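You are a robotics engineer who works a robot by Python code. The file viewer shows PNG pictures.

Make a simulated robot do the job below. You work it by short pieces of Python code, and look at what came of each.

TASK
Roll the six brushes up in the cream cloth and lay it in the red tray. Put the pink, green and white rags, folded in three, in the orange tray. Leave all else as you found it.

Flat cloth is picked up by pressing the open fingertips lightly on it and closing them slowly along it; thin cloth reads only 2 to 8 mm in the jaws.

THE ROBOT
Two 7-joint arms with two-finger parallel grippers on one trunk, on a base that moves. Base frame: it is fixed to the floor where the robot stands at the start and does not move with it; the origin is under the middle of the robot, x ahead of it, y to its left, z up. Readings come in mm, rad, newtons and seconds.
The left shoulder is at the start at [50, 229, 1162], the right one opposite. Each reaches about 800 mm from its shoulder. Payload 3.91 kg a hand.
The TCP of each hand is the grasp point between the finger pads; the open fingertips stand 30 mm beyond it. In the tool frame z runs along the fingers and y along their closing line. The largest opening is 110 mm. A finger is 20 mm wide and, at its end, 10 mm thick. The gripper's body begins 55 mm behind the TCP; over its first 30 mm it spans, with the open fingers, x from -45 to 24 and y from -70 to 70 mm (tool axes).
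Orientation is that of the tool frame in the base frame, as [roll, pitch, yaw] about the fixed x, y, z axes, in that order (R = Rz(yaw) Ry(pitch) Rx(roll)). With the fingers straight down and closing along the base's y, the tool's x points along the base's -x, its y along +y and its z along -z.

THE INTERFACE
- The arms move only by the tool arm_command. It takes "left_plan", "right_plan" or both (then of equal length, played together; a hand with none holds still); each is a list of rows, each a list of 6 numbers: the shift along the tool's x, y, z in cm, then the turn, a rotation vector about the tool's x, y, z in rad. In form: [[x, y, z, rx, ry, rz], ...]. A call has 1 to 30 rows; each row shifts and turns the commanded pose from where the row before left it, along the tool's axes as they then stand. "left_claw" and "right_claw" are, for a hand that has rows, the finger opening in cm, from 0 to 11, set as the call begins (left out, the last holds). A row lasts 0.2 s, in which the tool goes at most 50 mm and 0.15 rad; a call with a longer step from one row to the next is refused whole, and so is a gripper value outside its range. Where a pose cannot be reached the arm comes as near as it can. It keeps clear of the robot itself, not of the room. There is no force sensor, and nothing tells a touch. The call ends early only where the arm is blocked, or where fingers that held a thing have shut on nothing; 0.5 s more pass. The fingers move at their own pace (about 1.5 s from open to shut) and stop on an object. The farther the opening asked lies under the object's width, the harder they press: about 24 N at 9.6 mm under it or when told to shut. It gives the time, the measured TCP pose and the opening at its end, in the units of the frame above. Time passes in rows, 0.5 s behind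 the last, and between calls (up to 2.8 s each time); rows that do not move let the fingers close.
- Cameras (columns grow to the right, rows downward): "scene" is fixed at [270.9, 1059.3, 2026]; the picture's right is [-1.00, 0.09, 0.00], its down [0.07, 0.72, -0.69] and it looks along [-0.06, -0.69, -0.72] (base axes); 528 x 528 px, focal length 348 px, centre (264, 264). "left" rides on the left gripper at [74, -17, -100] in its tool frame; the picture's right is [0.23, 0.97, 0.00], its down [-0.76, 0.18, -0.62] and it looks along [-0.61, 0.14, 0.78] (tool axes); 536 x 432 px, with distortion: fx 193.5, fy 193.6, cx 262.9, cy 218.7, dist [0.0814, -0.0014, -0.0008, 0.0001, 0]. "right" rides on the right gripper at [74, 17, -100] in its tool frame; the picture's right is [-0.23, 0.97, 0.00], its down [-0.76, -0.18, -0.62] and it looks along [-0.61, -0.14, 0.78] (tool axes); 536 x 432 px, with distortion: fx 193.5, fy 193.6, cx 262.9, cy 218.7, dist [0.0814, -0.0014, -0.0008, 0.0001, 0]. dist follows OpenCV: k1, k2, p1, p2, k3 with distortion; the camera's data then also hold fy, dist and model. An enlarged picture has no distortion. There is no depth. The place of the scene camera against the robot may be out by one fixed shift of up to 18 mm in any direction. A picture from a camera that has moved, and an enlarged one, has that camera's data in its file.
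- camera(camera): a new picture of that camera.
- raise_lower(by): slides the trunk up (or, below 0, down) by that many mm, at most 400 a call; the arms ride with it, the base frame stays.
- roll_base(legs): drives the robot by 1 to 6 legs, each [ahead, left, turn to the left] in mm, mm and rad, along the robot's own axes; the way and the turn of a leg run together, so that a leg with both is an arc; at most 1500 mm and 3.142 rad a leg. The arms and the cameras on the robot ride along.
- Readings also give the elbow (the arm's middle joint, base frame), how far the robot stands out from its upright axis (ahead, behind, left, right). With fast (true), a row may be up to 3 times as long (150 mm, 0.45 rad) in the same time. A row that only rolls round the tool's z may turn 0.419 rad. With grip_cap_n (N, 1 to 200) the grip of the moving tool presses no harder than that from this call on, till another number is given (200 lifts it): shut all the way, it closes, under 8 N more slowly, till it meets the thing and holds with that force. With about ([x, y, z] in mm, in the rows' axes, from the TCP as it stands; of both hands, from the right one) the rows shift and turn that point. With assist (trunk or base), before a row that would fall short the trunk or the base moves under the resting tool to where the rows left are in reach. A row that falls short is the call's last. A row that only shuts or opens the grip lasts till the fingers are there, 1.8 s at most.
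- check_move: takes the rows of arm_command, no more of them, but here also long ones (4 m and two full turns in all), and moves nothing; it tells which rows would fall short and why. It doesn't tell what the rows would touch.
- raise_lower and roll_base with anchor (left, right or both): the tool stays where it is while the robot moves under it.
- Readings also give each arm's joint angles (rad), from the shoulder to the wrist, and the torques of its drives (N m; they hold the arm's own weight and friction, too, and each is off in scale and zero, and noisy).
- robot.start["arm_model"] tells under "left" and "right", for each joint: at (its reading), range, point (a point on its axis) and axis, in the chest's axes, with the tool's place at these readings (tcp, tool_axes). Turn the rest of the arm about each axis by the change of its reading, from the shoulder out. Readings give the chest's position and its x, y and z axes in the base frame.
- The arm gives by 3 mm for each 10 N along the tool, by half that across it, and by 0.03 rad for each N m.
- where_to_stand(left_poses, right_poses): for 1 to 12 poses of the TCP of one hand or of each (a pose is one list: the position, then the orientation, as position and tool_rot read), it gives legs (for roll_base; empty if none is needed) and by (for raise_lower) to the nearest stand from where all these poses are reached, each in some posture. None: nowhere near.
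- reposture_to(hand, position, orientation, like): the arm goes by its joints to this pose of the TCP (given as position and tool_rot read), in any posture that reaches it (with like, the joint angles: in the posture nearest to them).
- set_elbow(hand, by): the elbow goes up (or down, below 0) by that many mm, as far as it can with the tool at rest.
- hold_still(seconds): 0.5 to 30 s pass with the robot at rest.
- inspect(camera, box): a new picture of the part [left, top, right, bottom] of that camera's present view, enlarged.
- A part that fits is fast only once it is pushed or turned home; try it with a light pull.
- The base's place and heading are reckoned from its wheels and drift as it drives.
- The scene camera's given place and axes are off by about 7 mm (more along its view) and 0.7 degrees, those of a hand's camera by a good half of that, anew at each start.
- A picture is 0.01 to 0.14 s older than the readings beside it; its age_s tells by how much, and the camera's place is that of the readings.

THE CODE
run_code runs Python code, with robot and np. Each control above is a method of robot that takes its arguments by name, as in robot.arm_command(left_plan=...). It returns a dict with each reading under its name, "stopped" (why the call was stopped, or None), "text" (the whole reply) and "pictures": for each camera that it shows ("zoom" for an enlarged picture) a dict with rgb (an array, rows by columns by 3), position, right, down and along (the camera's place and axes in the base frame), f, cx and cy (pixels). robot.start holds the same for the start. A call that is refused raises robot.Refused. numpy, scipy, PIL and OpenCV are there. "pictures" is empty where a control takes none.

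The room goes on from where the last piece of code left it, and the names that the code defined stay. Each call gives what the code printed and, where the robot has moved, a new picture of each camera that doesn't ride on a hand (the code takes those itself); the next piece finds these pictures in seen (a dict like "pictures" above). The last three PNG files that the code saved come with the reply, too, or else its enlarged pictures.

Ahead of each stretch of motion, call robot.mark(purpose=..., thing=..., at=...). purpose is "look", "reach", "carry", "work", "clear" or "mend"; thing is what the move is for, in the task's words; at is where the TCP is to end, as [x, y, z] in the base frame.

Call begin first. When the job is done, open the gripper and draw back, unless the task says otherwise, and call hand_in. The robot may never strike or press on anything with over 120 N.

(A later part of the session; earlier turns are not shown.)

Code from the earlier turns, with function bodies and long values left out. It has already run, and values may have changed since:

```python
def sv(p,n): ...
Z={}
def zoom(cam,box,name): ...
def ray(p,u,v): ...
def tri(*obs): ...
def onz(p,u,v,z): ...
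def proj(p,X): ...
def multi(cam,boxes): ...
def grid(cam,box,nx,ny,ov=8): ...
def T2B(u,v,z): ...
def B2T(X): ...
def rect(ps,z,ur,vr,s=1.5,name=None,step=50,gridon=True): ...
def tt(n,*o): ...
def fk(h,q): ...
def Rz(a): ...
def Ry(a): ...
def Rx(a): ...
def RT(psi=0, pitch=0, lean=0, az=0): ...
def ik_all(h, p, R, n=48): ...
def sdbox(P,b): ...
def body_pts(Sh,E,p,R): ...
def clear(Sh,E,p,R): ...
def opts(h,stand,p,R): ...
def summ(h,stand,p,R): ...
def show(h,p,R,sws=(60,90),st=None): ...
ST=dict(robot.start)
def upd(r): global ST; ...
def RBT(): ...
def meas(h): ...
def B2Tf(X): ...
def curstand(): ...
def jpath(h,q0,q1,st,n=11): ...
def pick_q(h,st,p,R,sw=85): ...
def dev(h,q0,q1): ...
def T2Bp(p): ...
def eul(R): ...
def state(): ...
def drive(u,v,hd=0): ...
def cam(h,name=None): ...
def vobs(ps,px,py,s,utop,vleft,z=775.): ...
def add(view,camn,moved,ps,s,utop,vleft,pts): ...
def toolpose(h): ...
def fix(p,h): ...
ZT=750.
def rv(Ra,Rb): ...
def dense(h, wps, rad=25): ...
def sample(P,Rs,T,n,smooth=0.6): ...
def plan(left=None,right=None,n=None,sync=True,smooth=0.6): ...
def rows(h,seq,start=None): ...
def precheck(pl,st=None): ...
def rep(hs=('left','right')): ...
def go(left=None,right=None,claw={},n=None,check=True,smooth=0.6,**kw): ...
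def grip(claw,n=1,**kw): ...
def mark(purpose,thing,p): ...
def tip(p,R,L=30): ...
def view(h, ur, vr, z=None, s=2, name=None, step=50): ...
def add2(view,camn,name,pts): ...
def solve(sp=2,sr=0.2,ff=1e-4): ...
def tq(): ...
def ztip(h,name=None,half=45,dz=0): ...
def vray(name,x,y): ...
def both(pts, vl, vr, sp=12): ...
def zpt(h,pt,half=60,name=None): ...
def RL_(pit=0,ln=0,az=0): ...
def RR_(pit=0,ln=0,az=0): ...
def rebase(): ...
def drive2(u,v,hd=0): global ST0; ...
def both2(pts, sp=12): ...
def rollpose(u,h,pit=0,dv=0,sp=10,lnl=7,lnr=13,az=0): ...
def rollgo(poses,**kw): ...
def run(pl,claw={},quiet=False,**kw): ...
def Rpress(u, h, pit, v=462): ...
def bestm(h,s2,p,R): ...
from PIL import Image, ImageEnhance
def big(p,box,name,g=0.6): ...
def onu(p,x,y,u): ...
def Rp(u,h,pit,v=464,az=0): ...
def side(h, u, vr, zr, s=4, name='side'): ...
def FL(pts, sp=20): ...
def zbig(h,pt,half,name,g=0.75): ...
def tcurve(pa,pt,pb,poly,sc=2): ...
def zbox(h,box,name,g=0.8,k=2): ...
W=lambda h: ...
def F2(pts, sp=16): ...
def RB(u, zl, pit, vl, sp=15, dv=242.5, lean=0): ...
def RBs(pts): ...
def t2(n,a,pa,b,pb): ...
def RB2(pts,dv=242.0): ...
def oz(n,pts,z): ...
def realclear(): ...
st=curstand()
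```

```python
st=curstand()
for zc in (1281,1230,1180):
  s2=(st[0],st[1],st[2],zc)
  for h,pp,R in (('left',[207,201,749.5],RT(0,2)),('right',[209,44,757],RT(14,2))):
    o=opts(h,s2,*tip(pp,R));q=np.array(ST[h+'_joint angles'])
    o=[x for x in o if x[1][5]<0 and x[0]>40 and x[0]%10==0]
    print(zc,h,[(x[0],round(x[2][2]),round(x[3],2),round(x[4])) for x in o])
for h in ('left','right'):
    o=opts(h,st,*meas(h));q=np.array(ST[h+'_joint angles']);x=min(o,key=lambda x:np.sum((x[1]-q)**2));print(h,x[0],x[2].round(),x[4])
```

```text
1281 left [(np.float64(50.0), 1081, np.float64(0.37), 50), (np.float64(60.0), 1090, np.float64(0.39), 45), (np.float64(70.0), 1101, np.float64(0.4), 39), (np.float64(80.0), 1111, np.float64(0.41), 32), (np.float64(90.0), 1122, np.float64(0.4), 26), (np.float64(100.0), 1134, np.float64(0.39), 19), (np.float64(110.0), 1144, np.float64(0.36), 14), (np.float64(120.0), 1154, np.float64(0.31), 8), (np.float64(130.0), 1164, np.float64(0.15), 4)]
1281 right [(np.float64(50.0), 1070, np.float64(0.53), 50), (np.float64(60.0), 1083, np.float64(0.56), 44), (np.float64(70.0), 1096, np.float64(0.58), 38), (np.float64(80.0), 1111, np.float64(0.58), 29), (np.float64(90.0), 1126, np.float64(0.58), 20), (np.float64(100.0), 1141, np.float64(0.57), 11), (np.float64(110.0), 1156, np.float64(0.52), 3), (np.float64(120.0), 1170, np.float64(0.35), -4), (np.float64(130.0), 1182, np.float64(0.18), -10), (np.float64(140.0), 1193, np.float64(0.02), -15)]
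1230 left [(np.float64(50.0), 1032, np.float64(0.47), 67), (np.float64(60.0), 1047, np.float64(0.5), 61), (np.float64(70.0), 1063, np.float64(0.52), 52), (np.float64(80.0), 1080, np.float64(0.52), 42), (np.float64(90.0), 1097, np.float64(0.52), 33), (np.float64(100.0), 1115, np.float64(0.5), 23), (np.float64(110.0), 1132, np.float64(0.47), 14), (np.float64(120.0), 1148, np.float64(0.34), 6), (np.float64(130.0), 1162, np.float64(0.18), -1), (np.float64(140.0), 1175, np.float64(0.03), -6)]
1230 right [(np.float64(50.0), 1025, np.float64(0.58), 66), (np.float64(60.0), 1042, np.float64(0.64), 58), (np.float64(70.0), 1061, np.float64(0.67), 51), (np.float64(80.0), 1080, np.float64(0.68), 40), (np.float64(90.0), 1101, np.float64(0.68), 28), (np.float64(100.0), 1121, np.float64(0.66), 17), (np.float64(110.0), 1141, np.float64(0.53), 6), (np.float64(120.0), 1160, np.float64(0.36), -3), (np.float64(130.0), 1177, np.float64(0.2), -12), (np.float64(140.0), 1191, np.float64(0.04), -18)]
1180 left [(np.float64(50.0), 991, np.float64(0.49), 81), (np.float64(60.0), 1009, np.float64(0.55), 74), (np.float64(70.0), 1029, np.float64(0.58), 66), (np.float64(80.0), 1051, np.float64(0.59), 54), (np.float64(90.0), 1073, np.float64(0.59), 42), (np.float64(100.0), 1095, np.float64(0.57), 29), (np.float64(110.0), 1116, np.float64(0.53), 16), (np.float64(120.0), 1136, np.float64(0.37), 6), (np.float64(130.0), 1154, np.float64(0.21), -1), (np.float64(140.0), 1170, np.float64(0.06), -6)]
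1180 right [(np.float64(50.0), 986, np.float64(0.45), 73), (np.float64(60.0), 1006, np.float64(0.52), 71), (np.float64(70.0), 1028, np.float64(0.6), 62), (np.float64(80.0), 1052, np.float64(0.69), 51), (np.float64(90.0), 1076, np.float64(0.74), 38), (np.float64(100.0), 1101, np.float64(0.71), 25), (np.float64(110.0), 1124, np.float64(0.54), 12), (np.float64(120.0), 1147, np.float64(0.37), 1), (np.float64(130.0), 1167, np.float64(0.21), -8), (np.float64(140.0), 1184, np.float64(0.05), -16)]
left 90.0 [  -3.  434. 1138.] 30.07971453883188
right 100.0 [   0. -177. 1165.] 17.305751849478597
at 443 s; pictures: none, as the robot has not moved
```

```python
mark('reach','pink rag',[209,201,785])
r=upd(robot.set_elbow(hand='right',by=-40)); realclear()
RLp=RT(0,2);RRp=RT(14,2)
r=go(left=[tip([186,221,764],RT(0,4))+(14,),tip([208,221,758],RLp)+(10,),tip([209,201.5,756],RLp)+(8,)],
     right=[tip([186,38,773],RT(10,4))+(14,),tip([198,40,767],RRp)+(10,),tip([208.5,43,764.5],RRp)+(6,)],claw={'left':34,'right':34})
realclear()
Z['pl3']=zbig('left',[210,200,757],40,'pl3',0.9)
Z['pr3']=zbig('right',[210,44,765],40,'pr3',0.8)
```

```text
left (np.float64(30.9419454751106), 'shelf') [  -5.  435. 1134.]
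right (np.float64(33.77974008684048), 'shelf') [ -28. -185. 1120.]
left 8 rows; min clearance (19, 'shelf', 5, 90) min margin 0.41 end q [ 1.06  0.01 -1.75  0.65  1.35 -1.03  0.75]
right 8 rows; min clearance (25, 'shelf', 7, 80) min margin 0.61 end q [ 0.99  0.2  -1.53  0.86  1.15 -1.12  0.5 ]
 t445.8 left [205.8 201.7 785.1] err [-2.1  0.2 -0.9] [0.5 0.1 0. ] w 33.7 q [ 1.03  0.01 -1.67  0.66  1.26 -1.07  0.75] Ez 1119 zc 1282
 t445.8 right [206.8  42.3 794.4] err [-0.6 -0.7 -0.1] [ 0.2 -0.   0.1] w 33.7 q [ 1.    0.21 -1.55  0.86  1.16 -1.11  0.5 ] Ez 1116 zc 1282
left (np.float64(25.23991921323143), 'shelf') [  -8.  363. 1119.]
right (np.float64(23.78797855688815), 'shelf') [ -12. -125. 1116.]
at 446 s; pictures: scene, pl3.png, pr3.png
```

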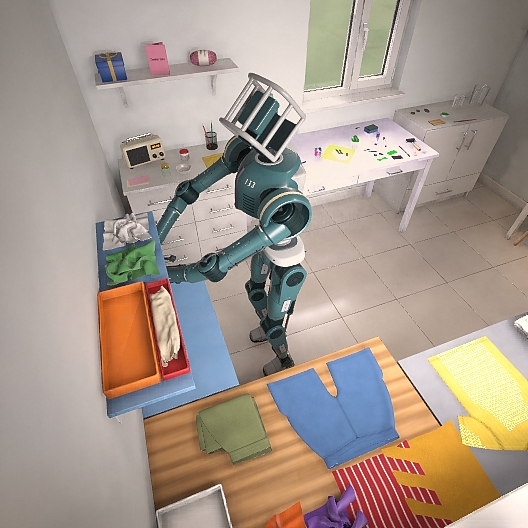

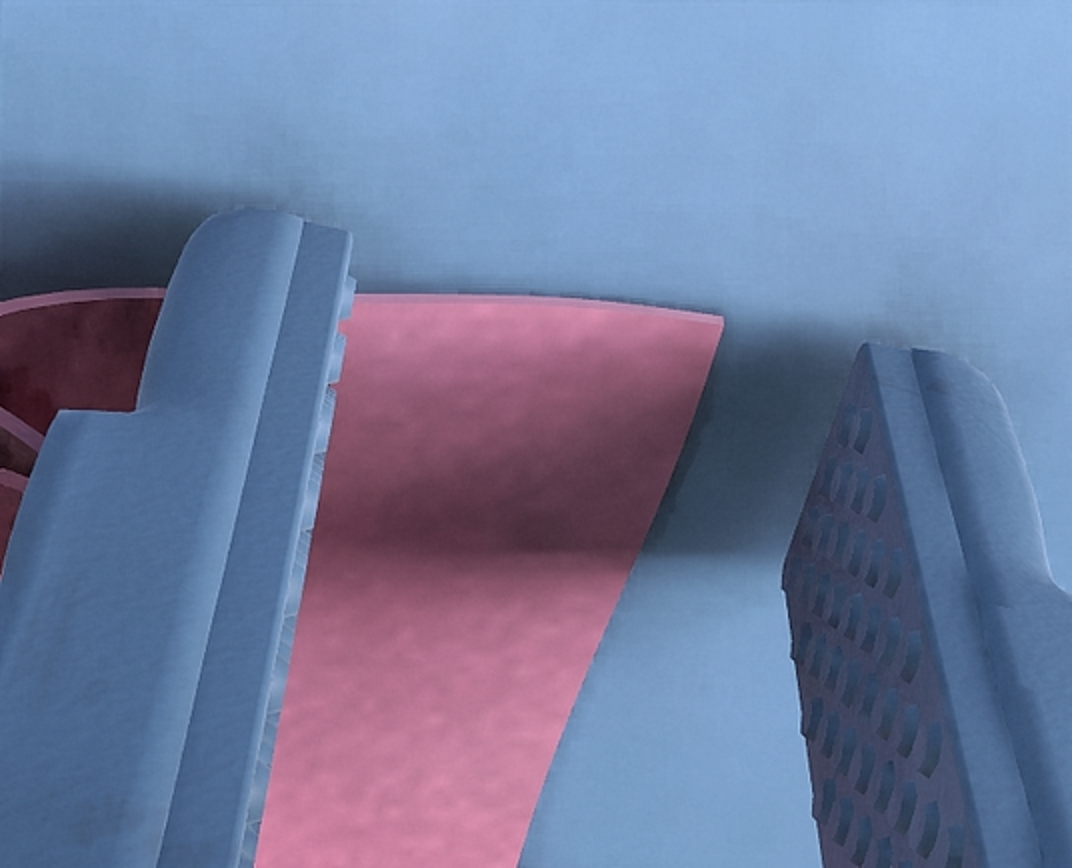

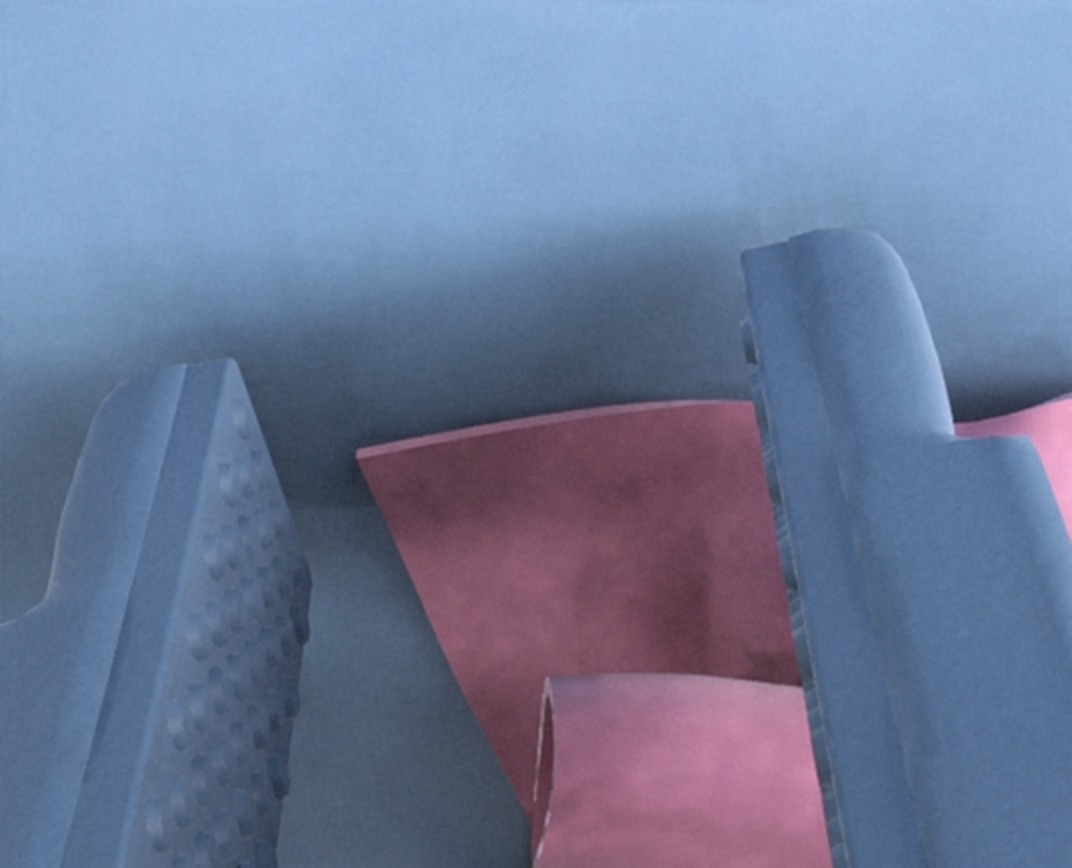

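```python
def rel(h,n,pts,z):
    p,R=meas(h);t=p+R[:,2]*30
    for x,y in pts:
        X=B2Tf(onz(Z[n],x/2,y/2,z));d=R.T@(X-t);print(h,(x,y),X.round(1),'fwd %.1f  side %.1f'%(-d[0],d[1]))
rel('left','pl3',[(724,320),(350,297),(640,555)],752.5)
rel('right','pr3',[(357,452),(750,402),(470,700)],760)
rel('right','pr3',[(548,678),(800,688)],772)
```

```text
left (724, 320) [200.4 211.1 752.5] fwd -6.5  side 9.1
left (350, 297) [204.5 185.2 752.5] fwd -2.4  side -16.8
left (640, 555) [221.4 210.3 752.5] fwd 14.5  side 8.3
right (357, 452) [214.5  30.  760. ] fwd 3.3  side -13.6
right (750, 402) [209.6  58.9 760. ] fwd 5.6  side 15.6
right (470, 700) [238.6  38.6 760. ] fwd 28.7  side -11.2
right (548, 678) [226.2  44.6 772. ] fwd 18.6  side -2.4
right (800, 688) [226.8  63.2 772. ] fwd 23.7  side 15.5
at 446 s; pictures: none, as the robot has not moved
```

```python
r=go(left=[tip([211.5,199,755],RLp)+(5,),tip([211.5,199,749.7],RLp)+(4,)],
     right=[tip([217.5,45,764.5],RRp)+(5,),tip([217.5,45,757.2],RRp)+(4,)],check=False)
tq()
Z['pl3']=zbig('left',[210,200,757],40,'pl3',0.9)
Z['pr3']=zbig('right',[217,46,765],40,'pr3',0.8)
```

```text
t447.1 left [208.9 198.9 782.6] err [-1.5 -0.1  2.9] [ 0.3 -0.1 -0.1] w 33.7 q [ 1.02 -0.02 -1.66  0.59  1.27 -1.06  0.71] Ez 1118 zc 1282
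 t447.1 right [215.8  44.9 789.3] err [-0.7 -0.1  2.1] [ 0.5 -0.2  0.1] w 33.7 q [ 0.99  0.16 -1.53  0.75  1.18 -1.09  0.44] Ez 1114 zc 1282
  tq {'left': [10.23, -1.0, 2.42, 0.56, 0.04, 0.2, -0.04], 'right': [14.7, -0.72, 1.56, 2.44, -0.11, 0.06, 0.07]}
at 447 s; pictures: scene, pl3.png, pr3.png
```

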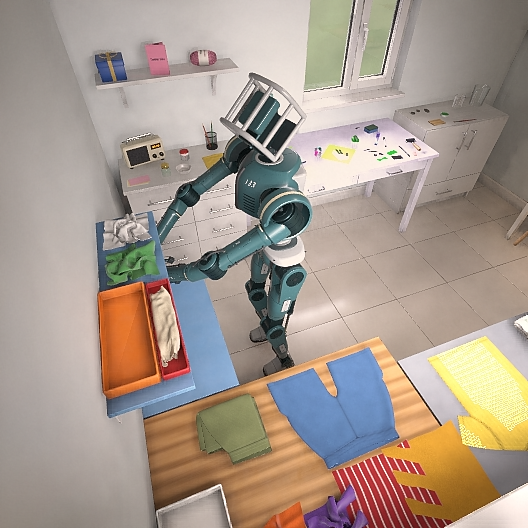

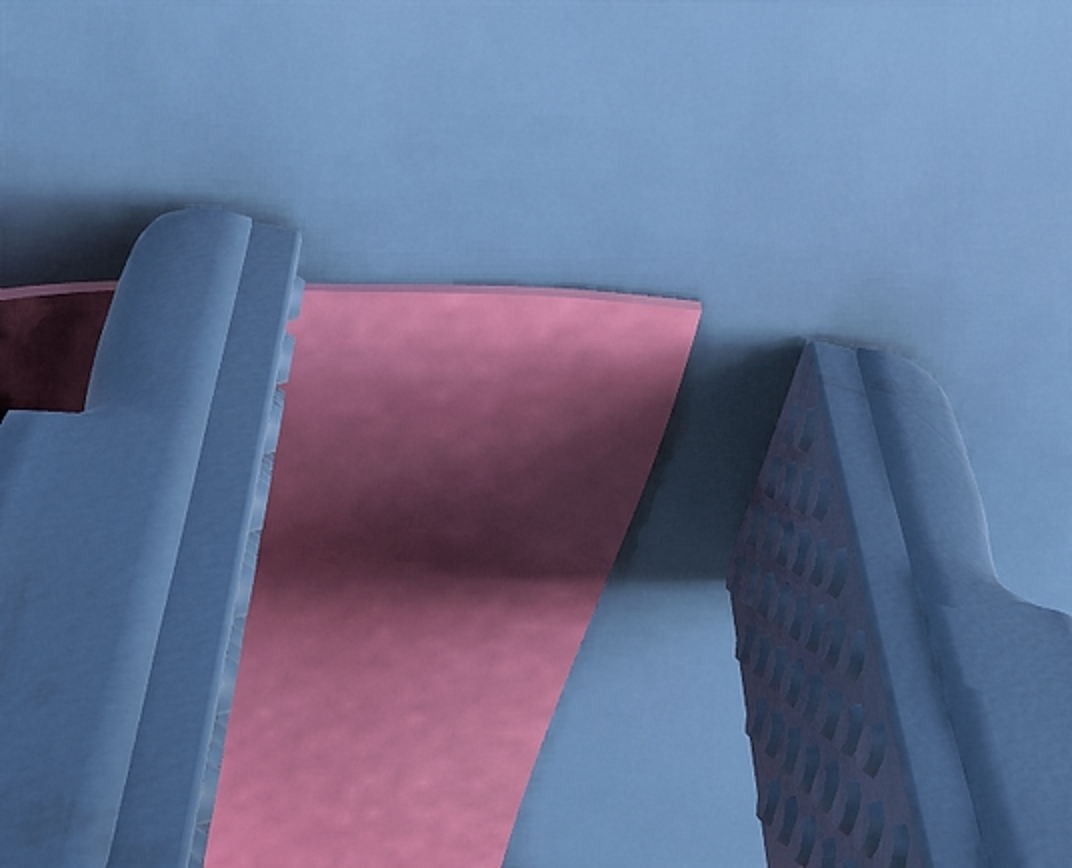

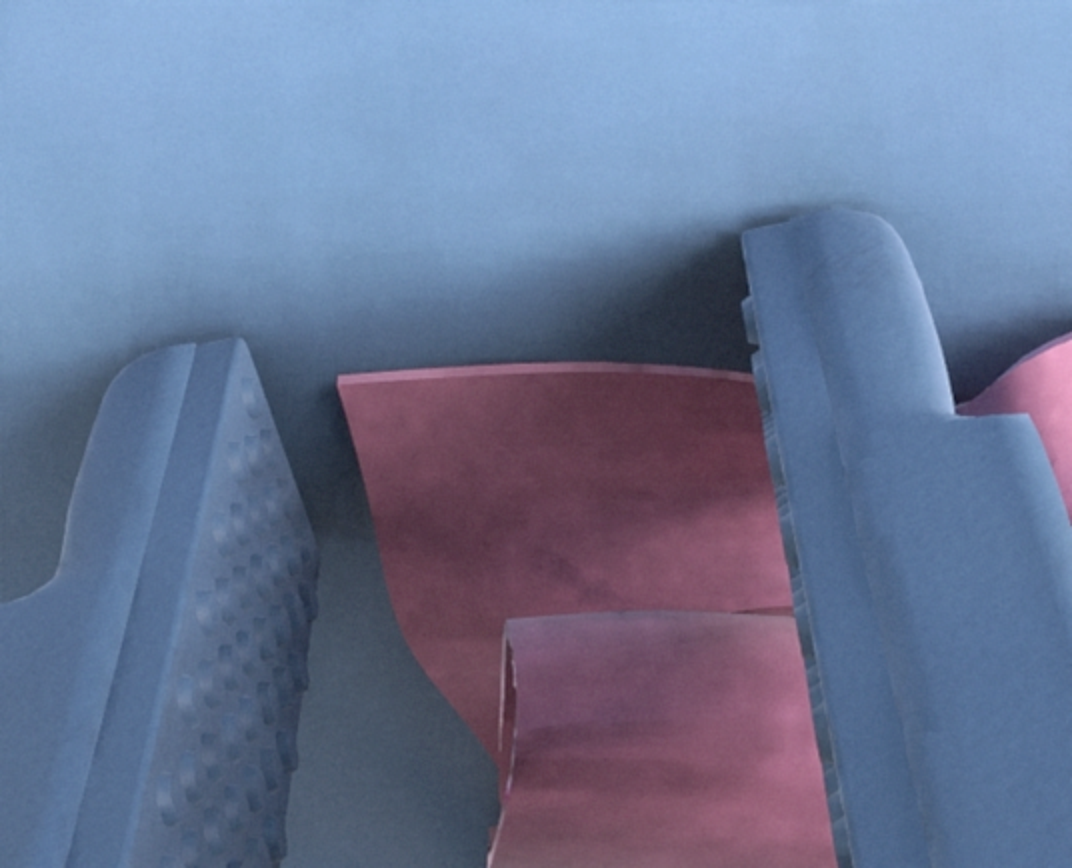

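```python
r=go(left=[tip([211.5,195,750.2],RLp)],right=[tip([216.5,49,757.5],RRp)],claw={'left':0,'right':0},n=10,grip_cap_n=7,check=False)
if not r['stopped']: r=grip({'left':0,'right':0},n=2,grip_cap_n=200)
Z['pl3']=zbig('left',[210,195,760],40,'pl3',0.9)
Z['pr3']=zbig('right',[217,49,768],40,'pr3',0.8)
```

```text
t451.2 left [209.7 196.  782.7] err [-0.8  1.   2.5] [0.2 0.3 0.1] w 2.7 q [ 1.02 -0.04 -1.65  0.56  1.27 -1.06  0.7 ] Ez 1118 zc 1282
 t451.2 right [216.2  47.7 789.4] err [ 0.7 -1.3  1.9] [ 0.2 -0.4 -0. ] w 2.7 q [ 0.99  0.15 -1.53  0.75  1.17 -1.09  0.45] Ez 1113 zc 1282
 t451.6 left [209.7 195.9 782.7] err [-0.8  0.9  2.5] [0.2 0.3 0.1] w 2.7 q [ 1.02 -0.04 -1.65  0.56  1.27 -1.06  0.7 ] Ez 1118 zc 1282
 t451.6 right [216.2  47.7 789.4] err [ 0.7 -1.3  1.9] [ 0.2 -0.4 -0. ] w 2.7 q [ 0.99  0.15 -1.53  0.75  1.17 -1.09  0.45] Ez 1113 zc 1282
at 452 s; pictures: scene, pl3.png, pr3.png
```

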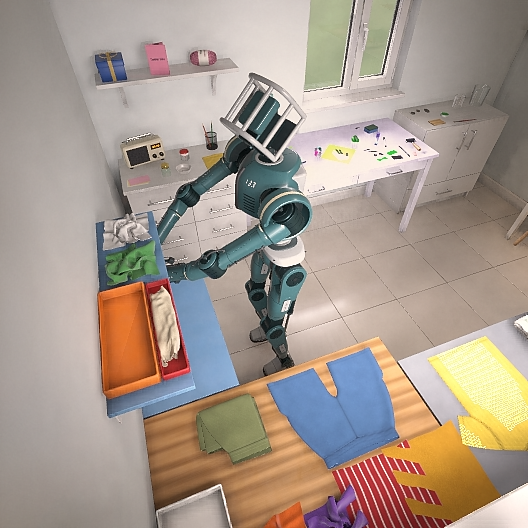

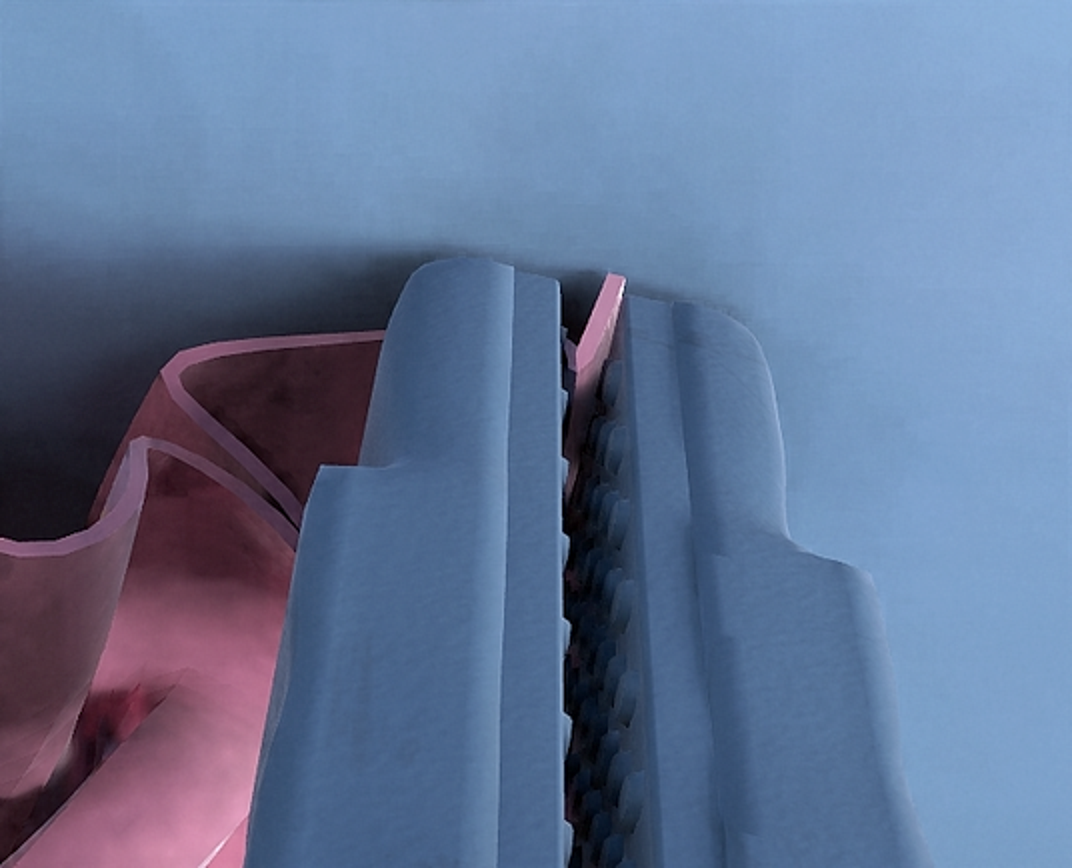

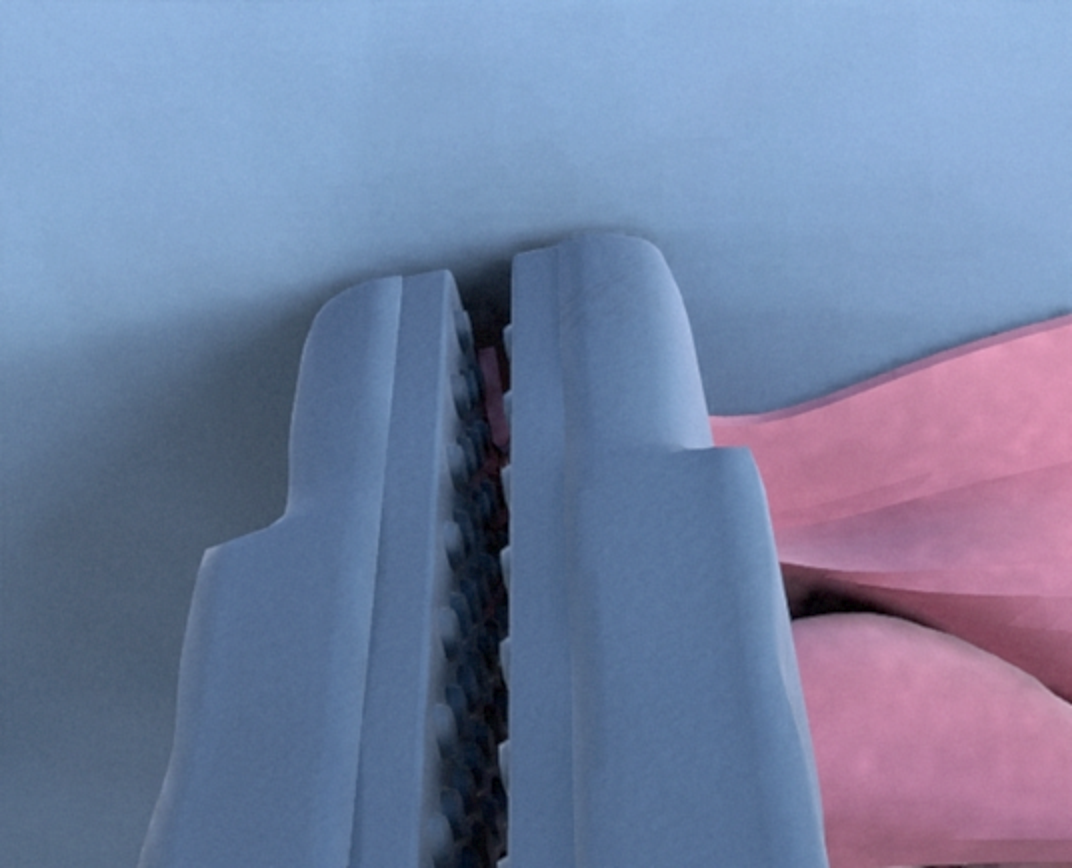

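```python
def onu(p,x,y,u):
    o,d=ray(p,x,y);oT=B2Tf(o);dT=B2Tf(o+d)-oT;return oT+dT*(u-oT[0])/dT[0]
tr=[(1017,112),(900,143),(800,171),(778,184),(786,201),(830,215),(890,224),(936,249),(880,249),(822,251),(809,265),(808,295),(790,318),(765,319),(738,292),(712,243),(690,218),(655,208),(550,218),(450,235),(400,250),(300,278),(240,279),(200,289),(130,318)]
for u0 in (197,201,205):
    P=np.array([onu(Z['pr1'],x/2,y/2,u0) for x,y in tr]);print(u0,np.linalg.norm(np.diff(P,axis=0),axis=1).sum().round())
print(P.round()[:,1:].tolist())
```

```text
197 256.0
201 260.0
205 265.0
[[204.0, 753.0], [182.0, 756.0], [162.0, 758.0], [158.0, 760.0], [158.0, 765.0], [164.0, 771.0], [173.0, 776.0], [178.0, 784.0], [169.0, 782.0], [159.0, 780.0], [156.0, 783.0], [154.0, 790.0], [149.0, 794.0], [145.0, 794.0], [142.0, 786.0], [142.0, 773.0], [140.0, 765.0], [134.0, 761.0], [115.0, 758.0], [95.0, 757.0], [85.0, 759.0], [64.0, 761.0], [52.0, 758.0], [44.0, 759.0], [29.0, 763.0]]
at 452 s; pictures: none, as the robot has not moved
```

```python
def HG(pts,dz=7.5,du=0):
    # (u,vc,z,spacing,pitch,speed): rag held at two corners; left-hand frame
    return dict(left=[tip([u,vc+sp/2,z],RT(0,pit))+(s,) for u,vc,z,sp,pit,s in pts],right=[tip([u+du,vc-sp/2,z+dz],RT(0,pit))+(s,) for u,vc,z,sp,pit,s in pts])
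mark('carry','pink rag',[60,270,1130])
r=go(**HG([(200,123,762,152,6,10),(150,130,778,185,14,20),(92,145,835,200,16,28),(68,160,950,205,13,35),(70,170,1100,205,10,35)]))
tq();realclear()
cam('left','cl');cam('right','cr')
zpt('scene',[70,170,980],60,'zs')
```

```text
left 19 rows; min clearance (27, 'shelf', 0, 85) min margin 0.33 end q [ 1.54  0.71 -1.42  2.15  1.45 -1.67  1.42]
right 19 rows; min clearance (27, 'shelf', 0, 80) min margin 0.23 end q [ 1.48  0.55 -1.32  2.09  1.42 -1.77  1.5 ]
 t456.0 left [  64.5  271.2 1129.8] err [-0.3 -1.3  0.3] [ 0.4  0.3 -0.3] w 2.7 q [ 1.64  0.71 -1.52  2.15  1.5  -1.61  1.43] Ez 1300 zc 1280
 t456.0 right [  64.3   66.5 1136. ] err [-0.5 -1.  -1. ] [ 0.2 -0.2  0.3] w 2.4 q [ 1.48  0.56 -1.33  2.1   1.42 -1.76  1.5 ] Ez 1261 zc 1280
  tq {'left': [10.12, -0.06, 5.92, -1.08, -0.23, -0.17, -0.02], 'right': [14.34, 0.25, 4.25, 0.2, -0.26, 0.01, 0.07]}
left (np.float64(63.55353538093768), 'shelf') [ -26.  564. 1300.]
right (np.float64(68.63008070975312), 'shelf') [   1. -228. 1261.]
at 457 s; pictures: scene, cl.png, cr.png, zs.png
```

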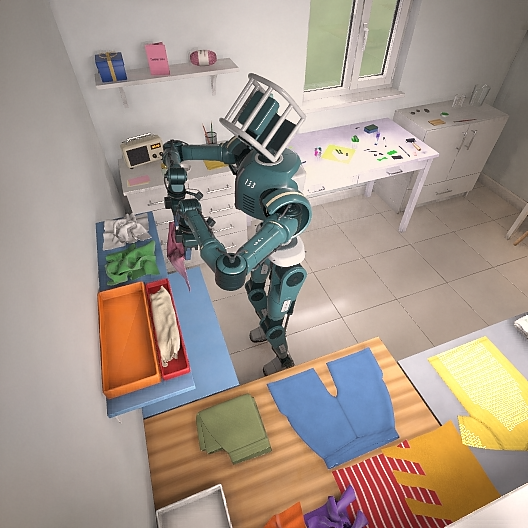

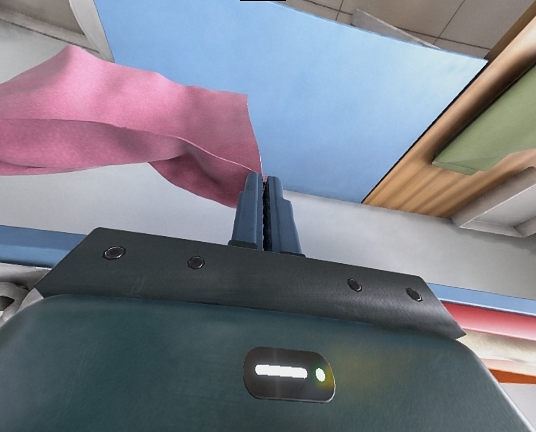

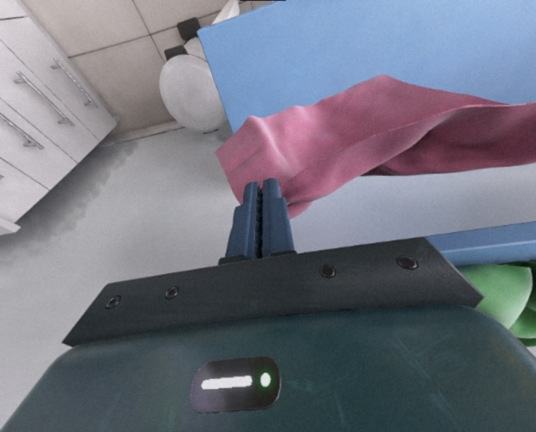

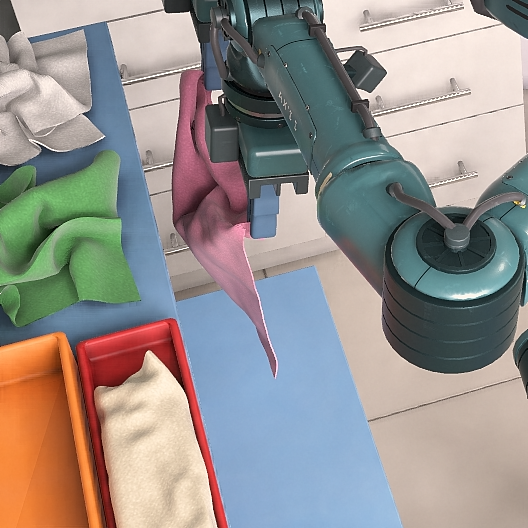

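```python
def zb(h,box,name,g=0.85):
    q=fix(robot.inspect(camera=h,box=box)['pictures']['zoom'],h);Z[name]=q
    im=np.array(Image.fromarray(q['rgb']).resize((q['rgb'].shape[1]*2,q['rgb'].shape[0]*2),Image.BICUBIC));Image.fromarray(((im/255.)**g*255).astype(np.uint8)).save(name+'.png');return q
zb('left',[0,20,290,250],'hl');zb('right',[200,20,536,250],'hr',0.75);zbig('scene',[85,190,1000],45,'hs')
```

```text
at 460 s; pictures: hl.png, hr.png, hs.png
```

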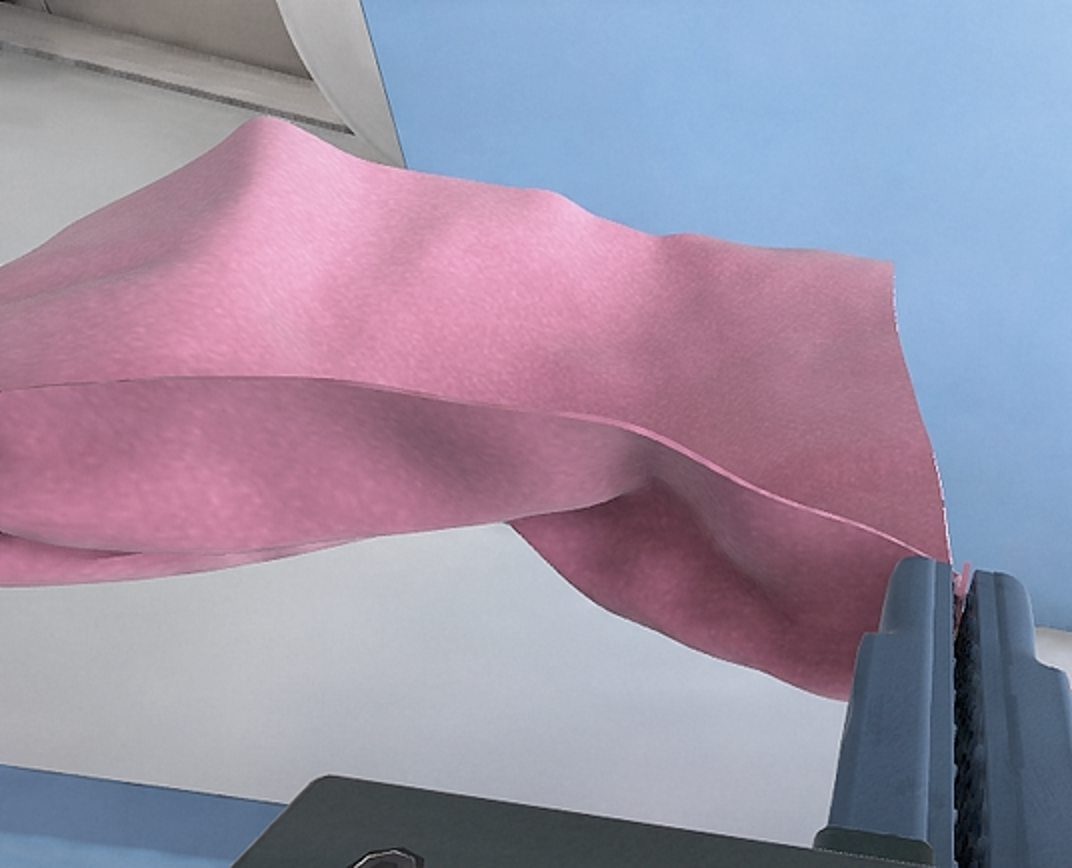

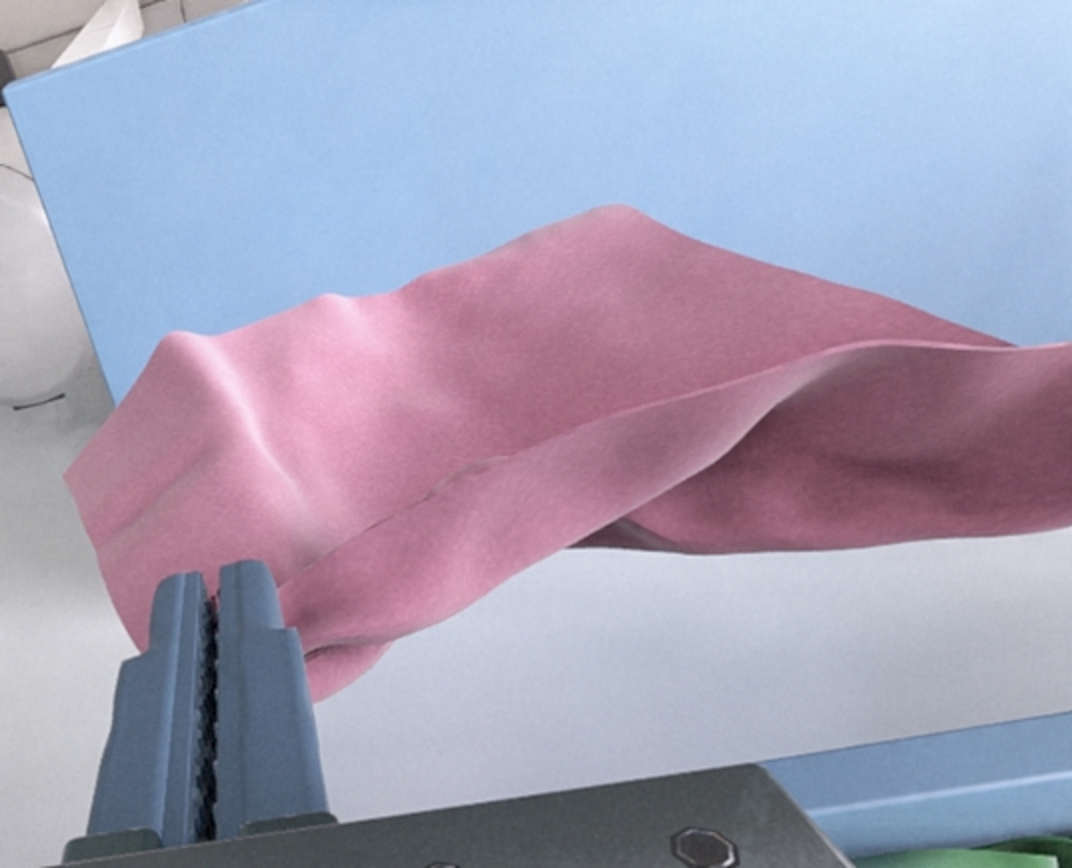

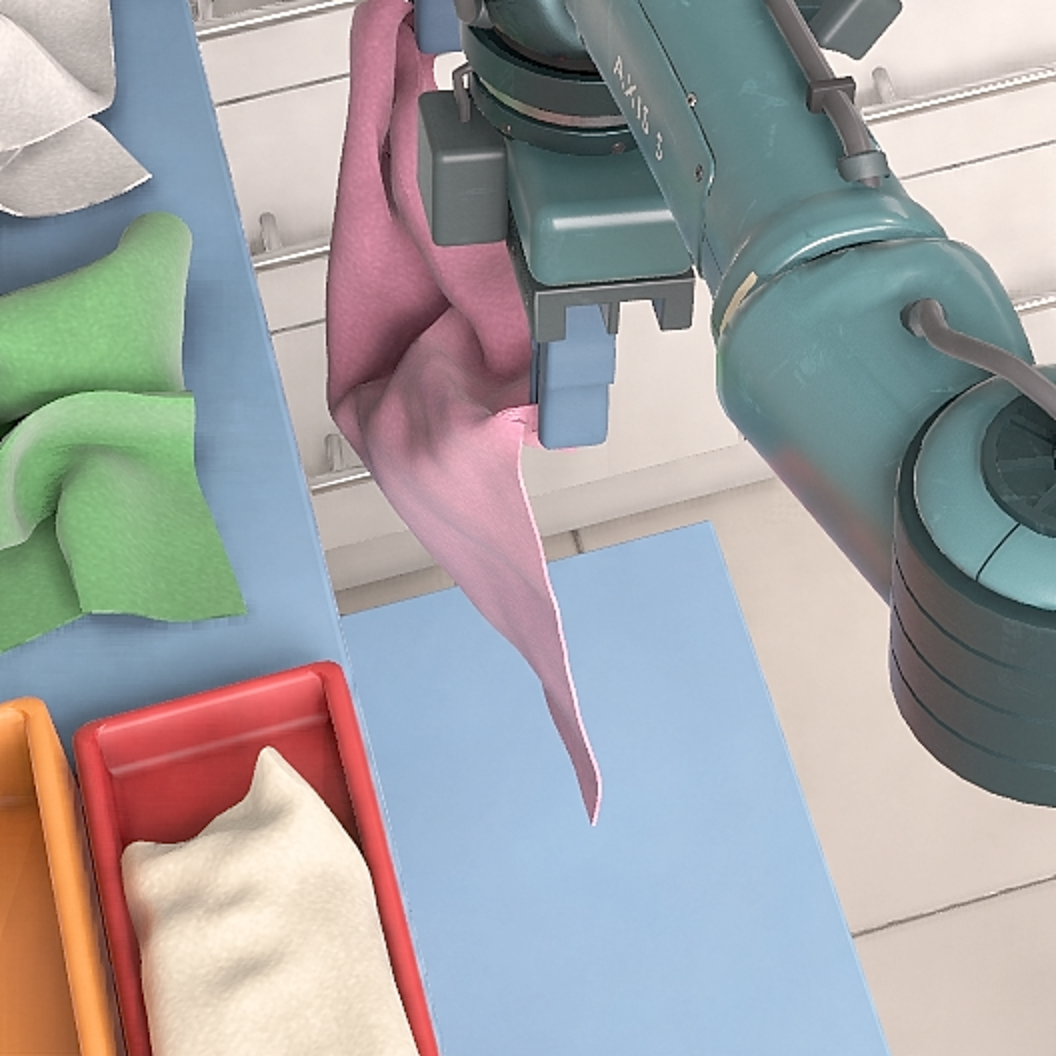

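```python
mark('work','pink rag',[65,283,1135])
r=go(**HG([(70,170,1105,224,8,4)]),check=False)
tq()
zb('left',[0,20,290,250],'hl');zb('right',[200,20,536,250],'hr',0.75);zbig('scene',[85,190,1000],45,'hs')
```

```text
t461.4 left [  66.1  280.9 1134.4] err [ 0.3 -1.1 -0.3] [ 0.5  0.4 -0.1] w 2.7 q [ 1.66  0.73 -1.5   2.13  1.55 -1.63  1.39] Ez 1299 zc 1277
 t461.4 right [  65.4   57.3 1141.1] err [-0.4 -0.7 -1.1] [ 0.2 -0.3  0.3] w 2.4 q [ 1.55  0.59 -1.37  2.08  1.5  -1.73  1.47] Ez 1276 zc 1277
  tq {'left': [10.14, 0.66, 5.98, -0.76, -0.21, -0.12, -0.04], 'right': [14.45, -0.61, 4.12, 0.03, -0.18, -0.03, 0.07]}
at 462 s; pictures: scene, hl.png, hr.png, hs.png
```

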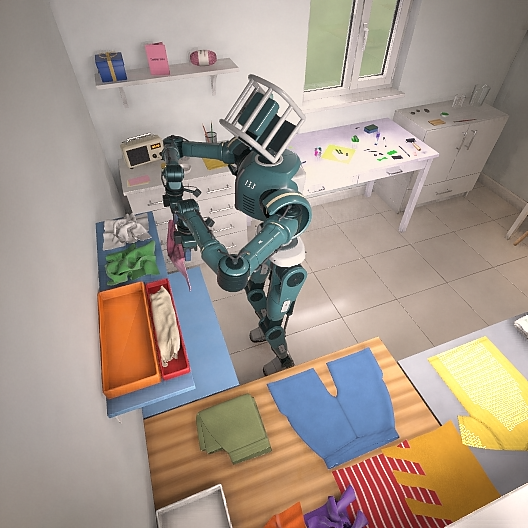

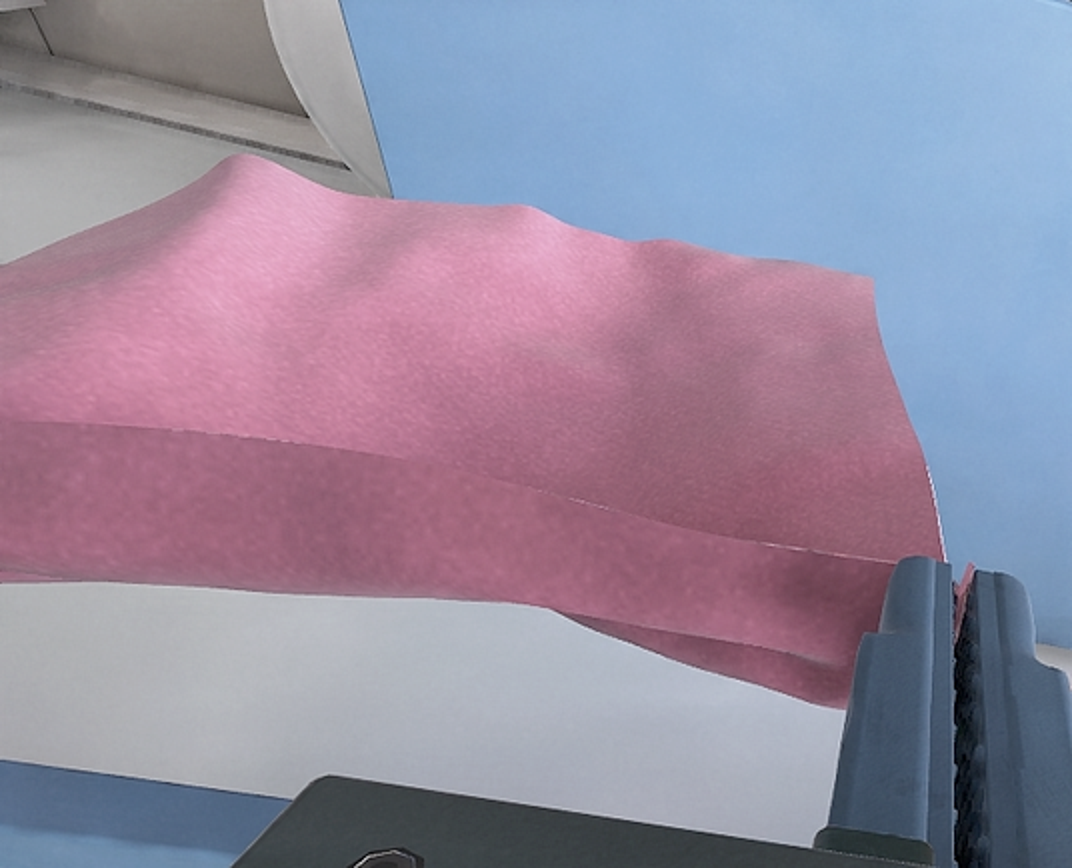

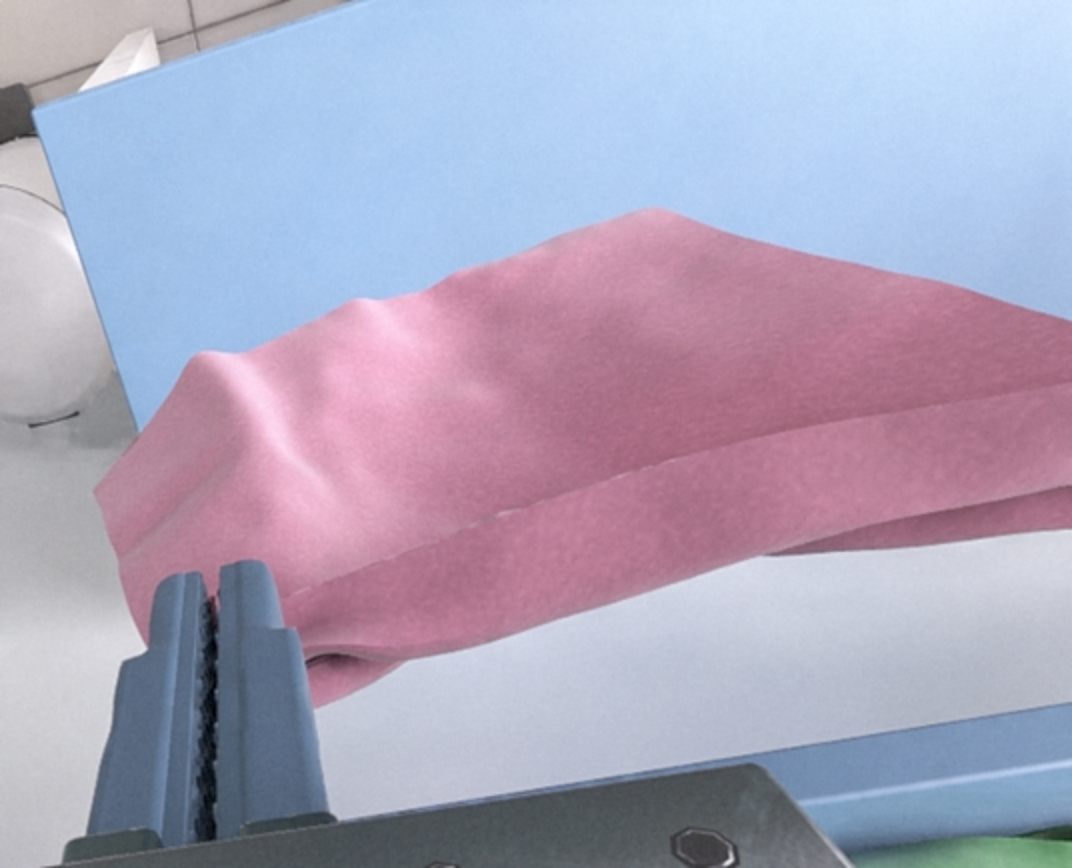

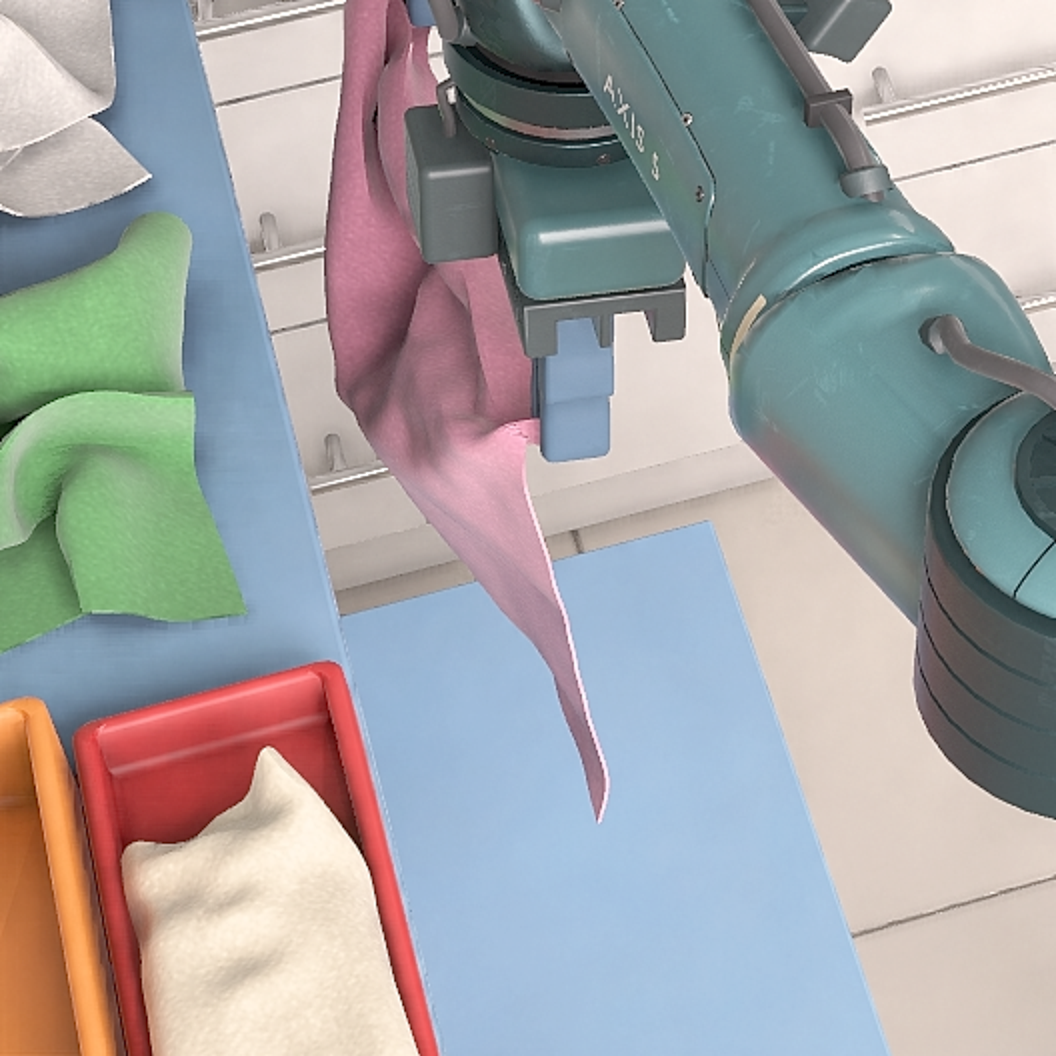

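```python
def rayT(n,x,y,sc=2):
    o,d=ray(Z[n],x/sc,y/sc);oT=B2Tf(o);dT=B2Tf(o+d*100)-oT;return oT,dT/np.linalg.norm(dT)
OFF={'l':np.zeros(3),'r':np.array([0,16,-7.5]),'s':np.array([-1,14,-11])}
def t3(name,*obs):
    A=np.zeros((3,3));b=np.zeros(3);rs=[]
    for n,c,x,y in obs:
        o,d=rayT(n,x,y);o=o+OFF[c];M=np.eye(3)-np.outer(d,d);A+=M;b+=M@o;rs.append((o,M))
    X=np.linalg.solve(A,b);print(name,X.round(1),[round(float(np.linalg.norm(M@(X-o))),1) for o,M in rs]);return X
t3('kink',('hl','l',245,154),('hr','r',655,209))
t3('BL',('hl','l',874,279),('hs','s',599,822))
zb('left',[0,0,536,300],'hl2');zb('right',[0,0,536,300],'hr2',0.75)
```

```text
kink [  26.2  162.5 1080.4] [4.4, 4.4]
BL [ 88.2 248.8 883.6] [0.5, 0.5]
at 462 s; pictures: hl2.png, hr2.png
```

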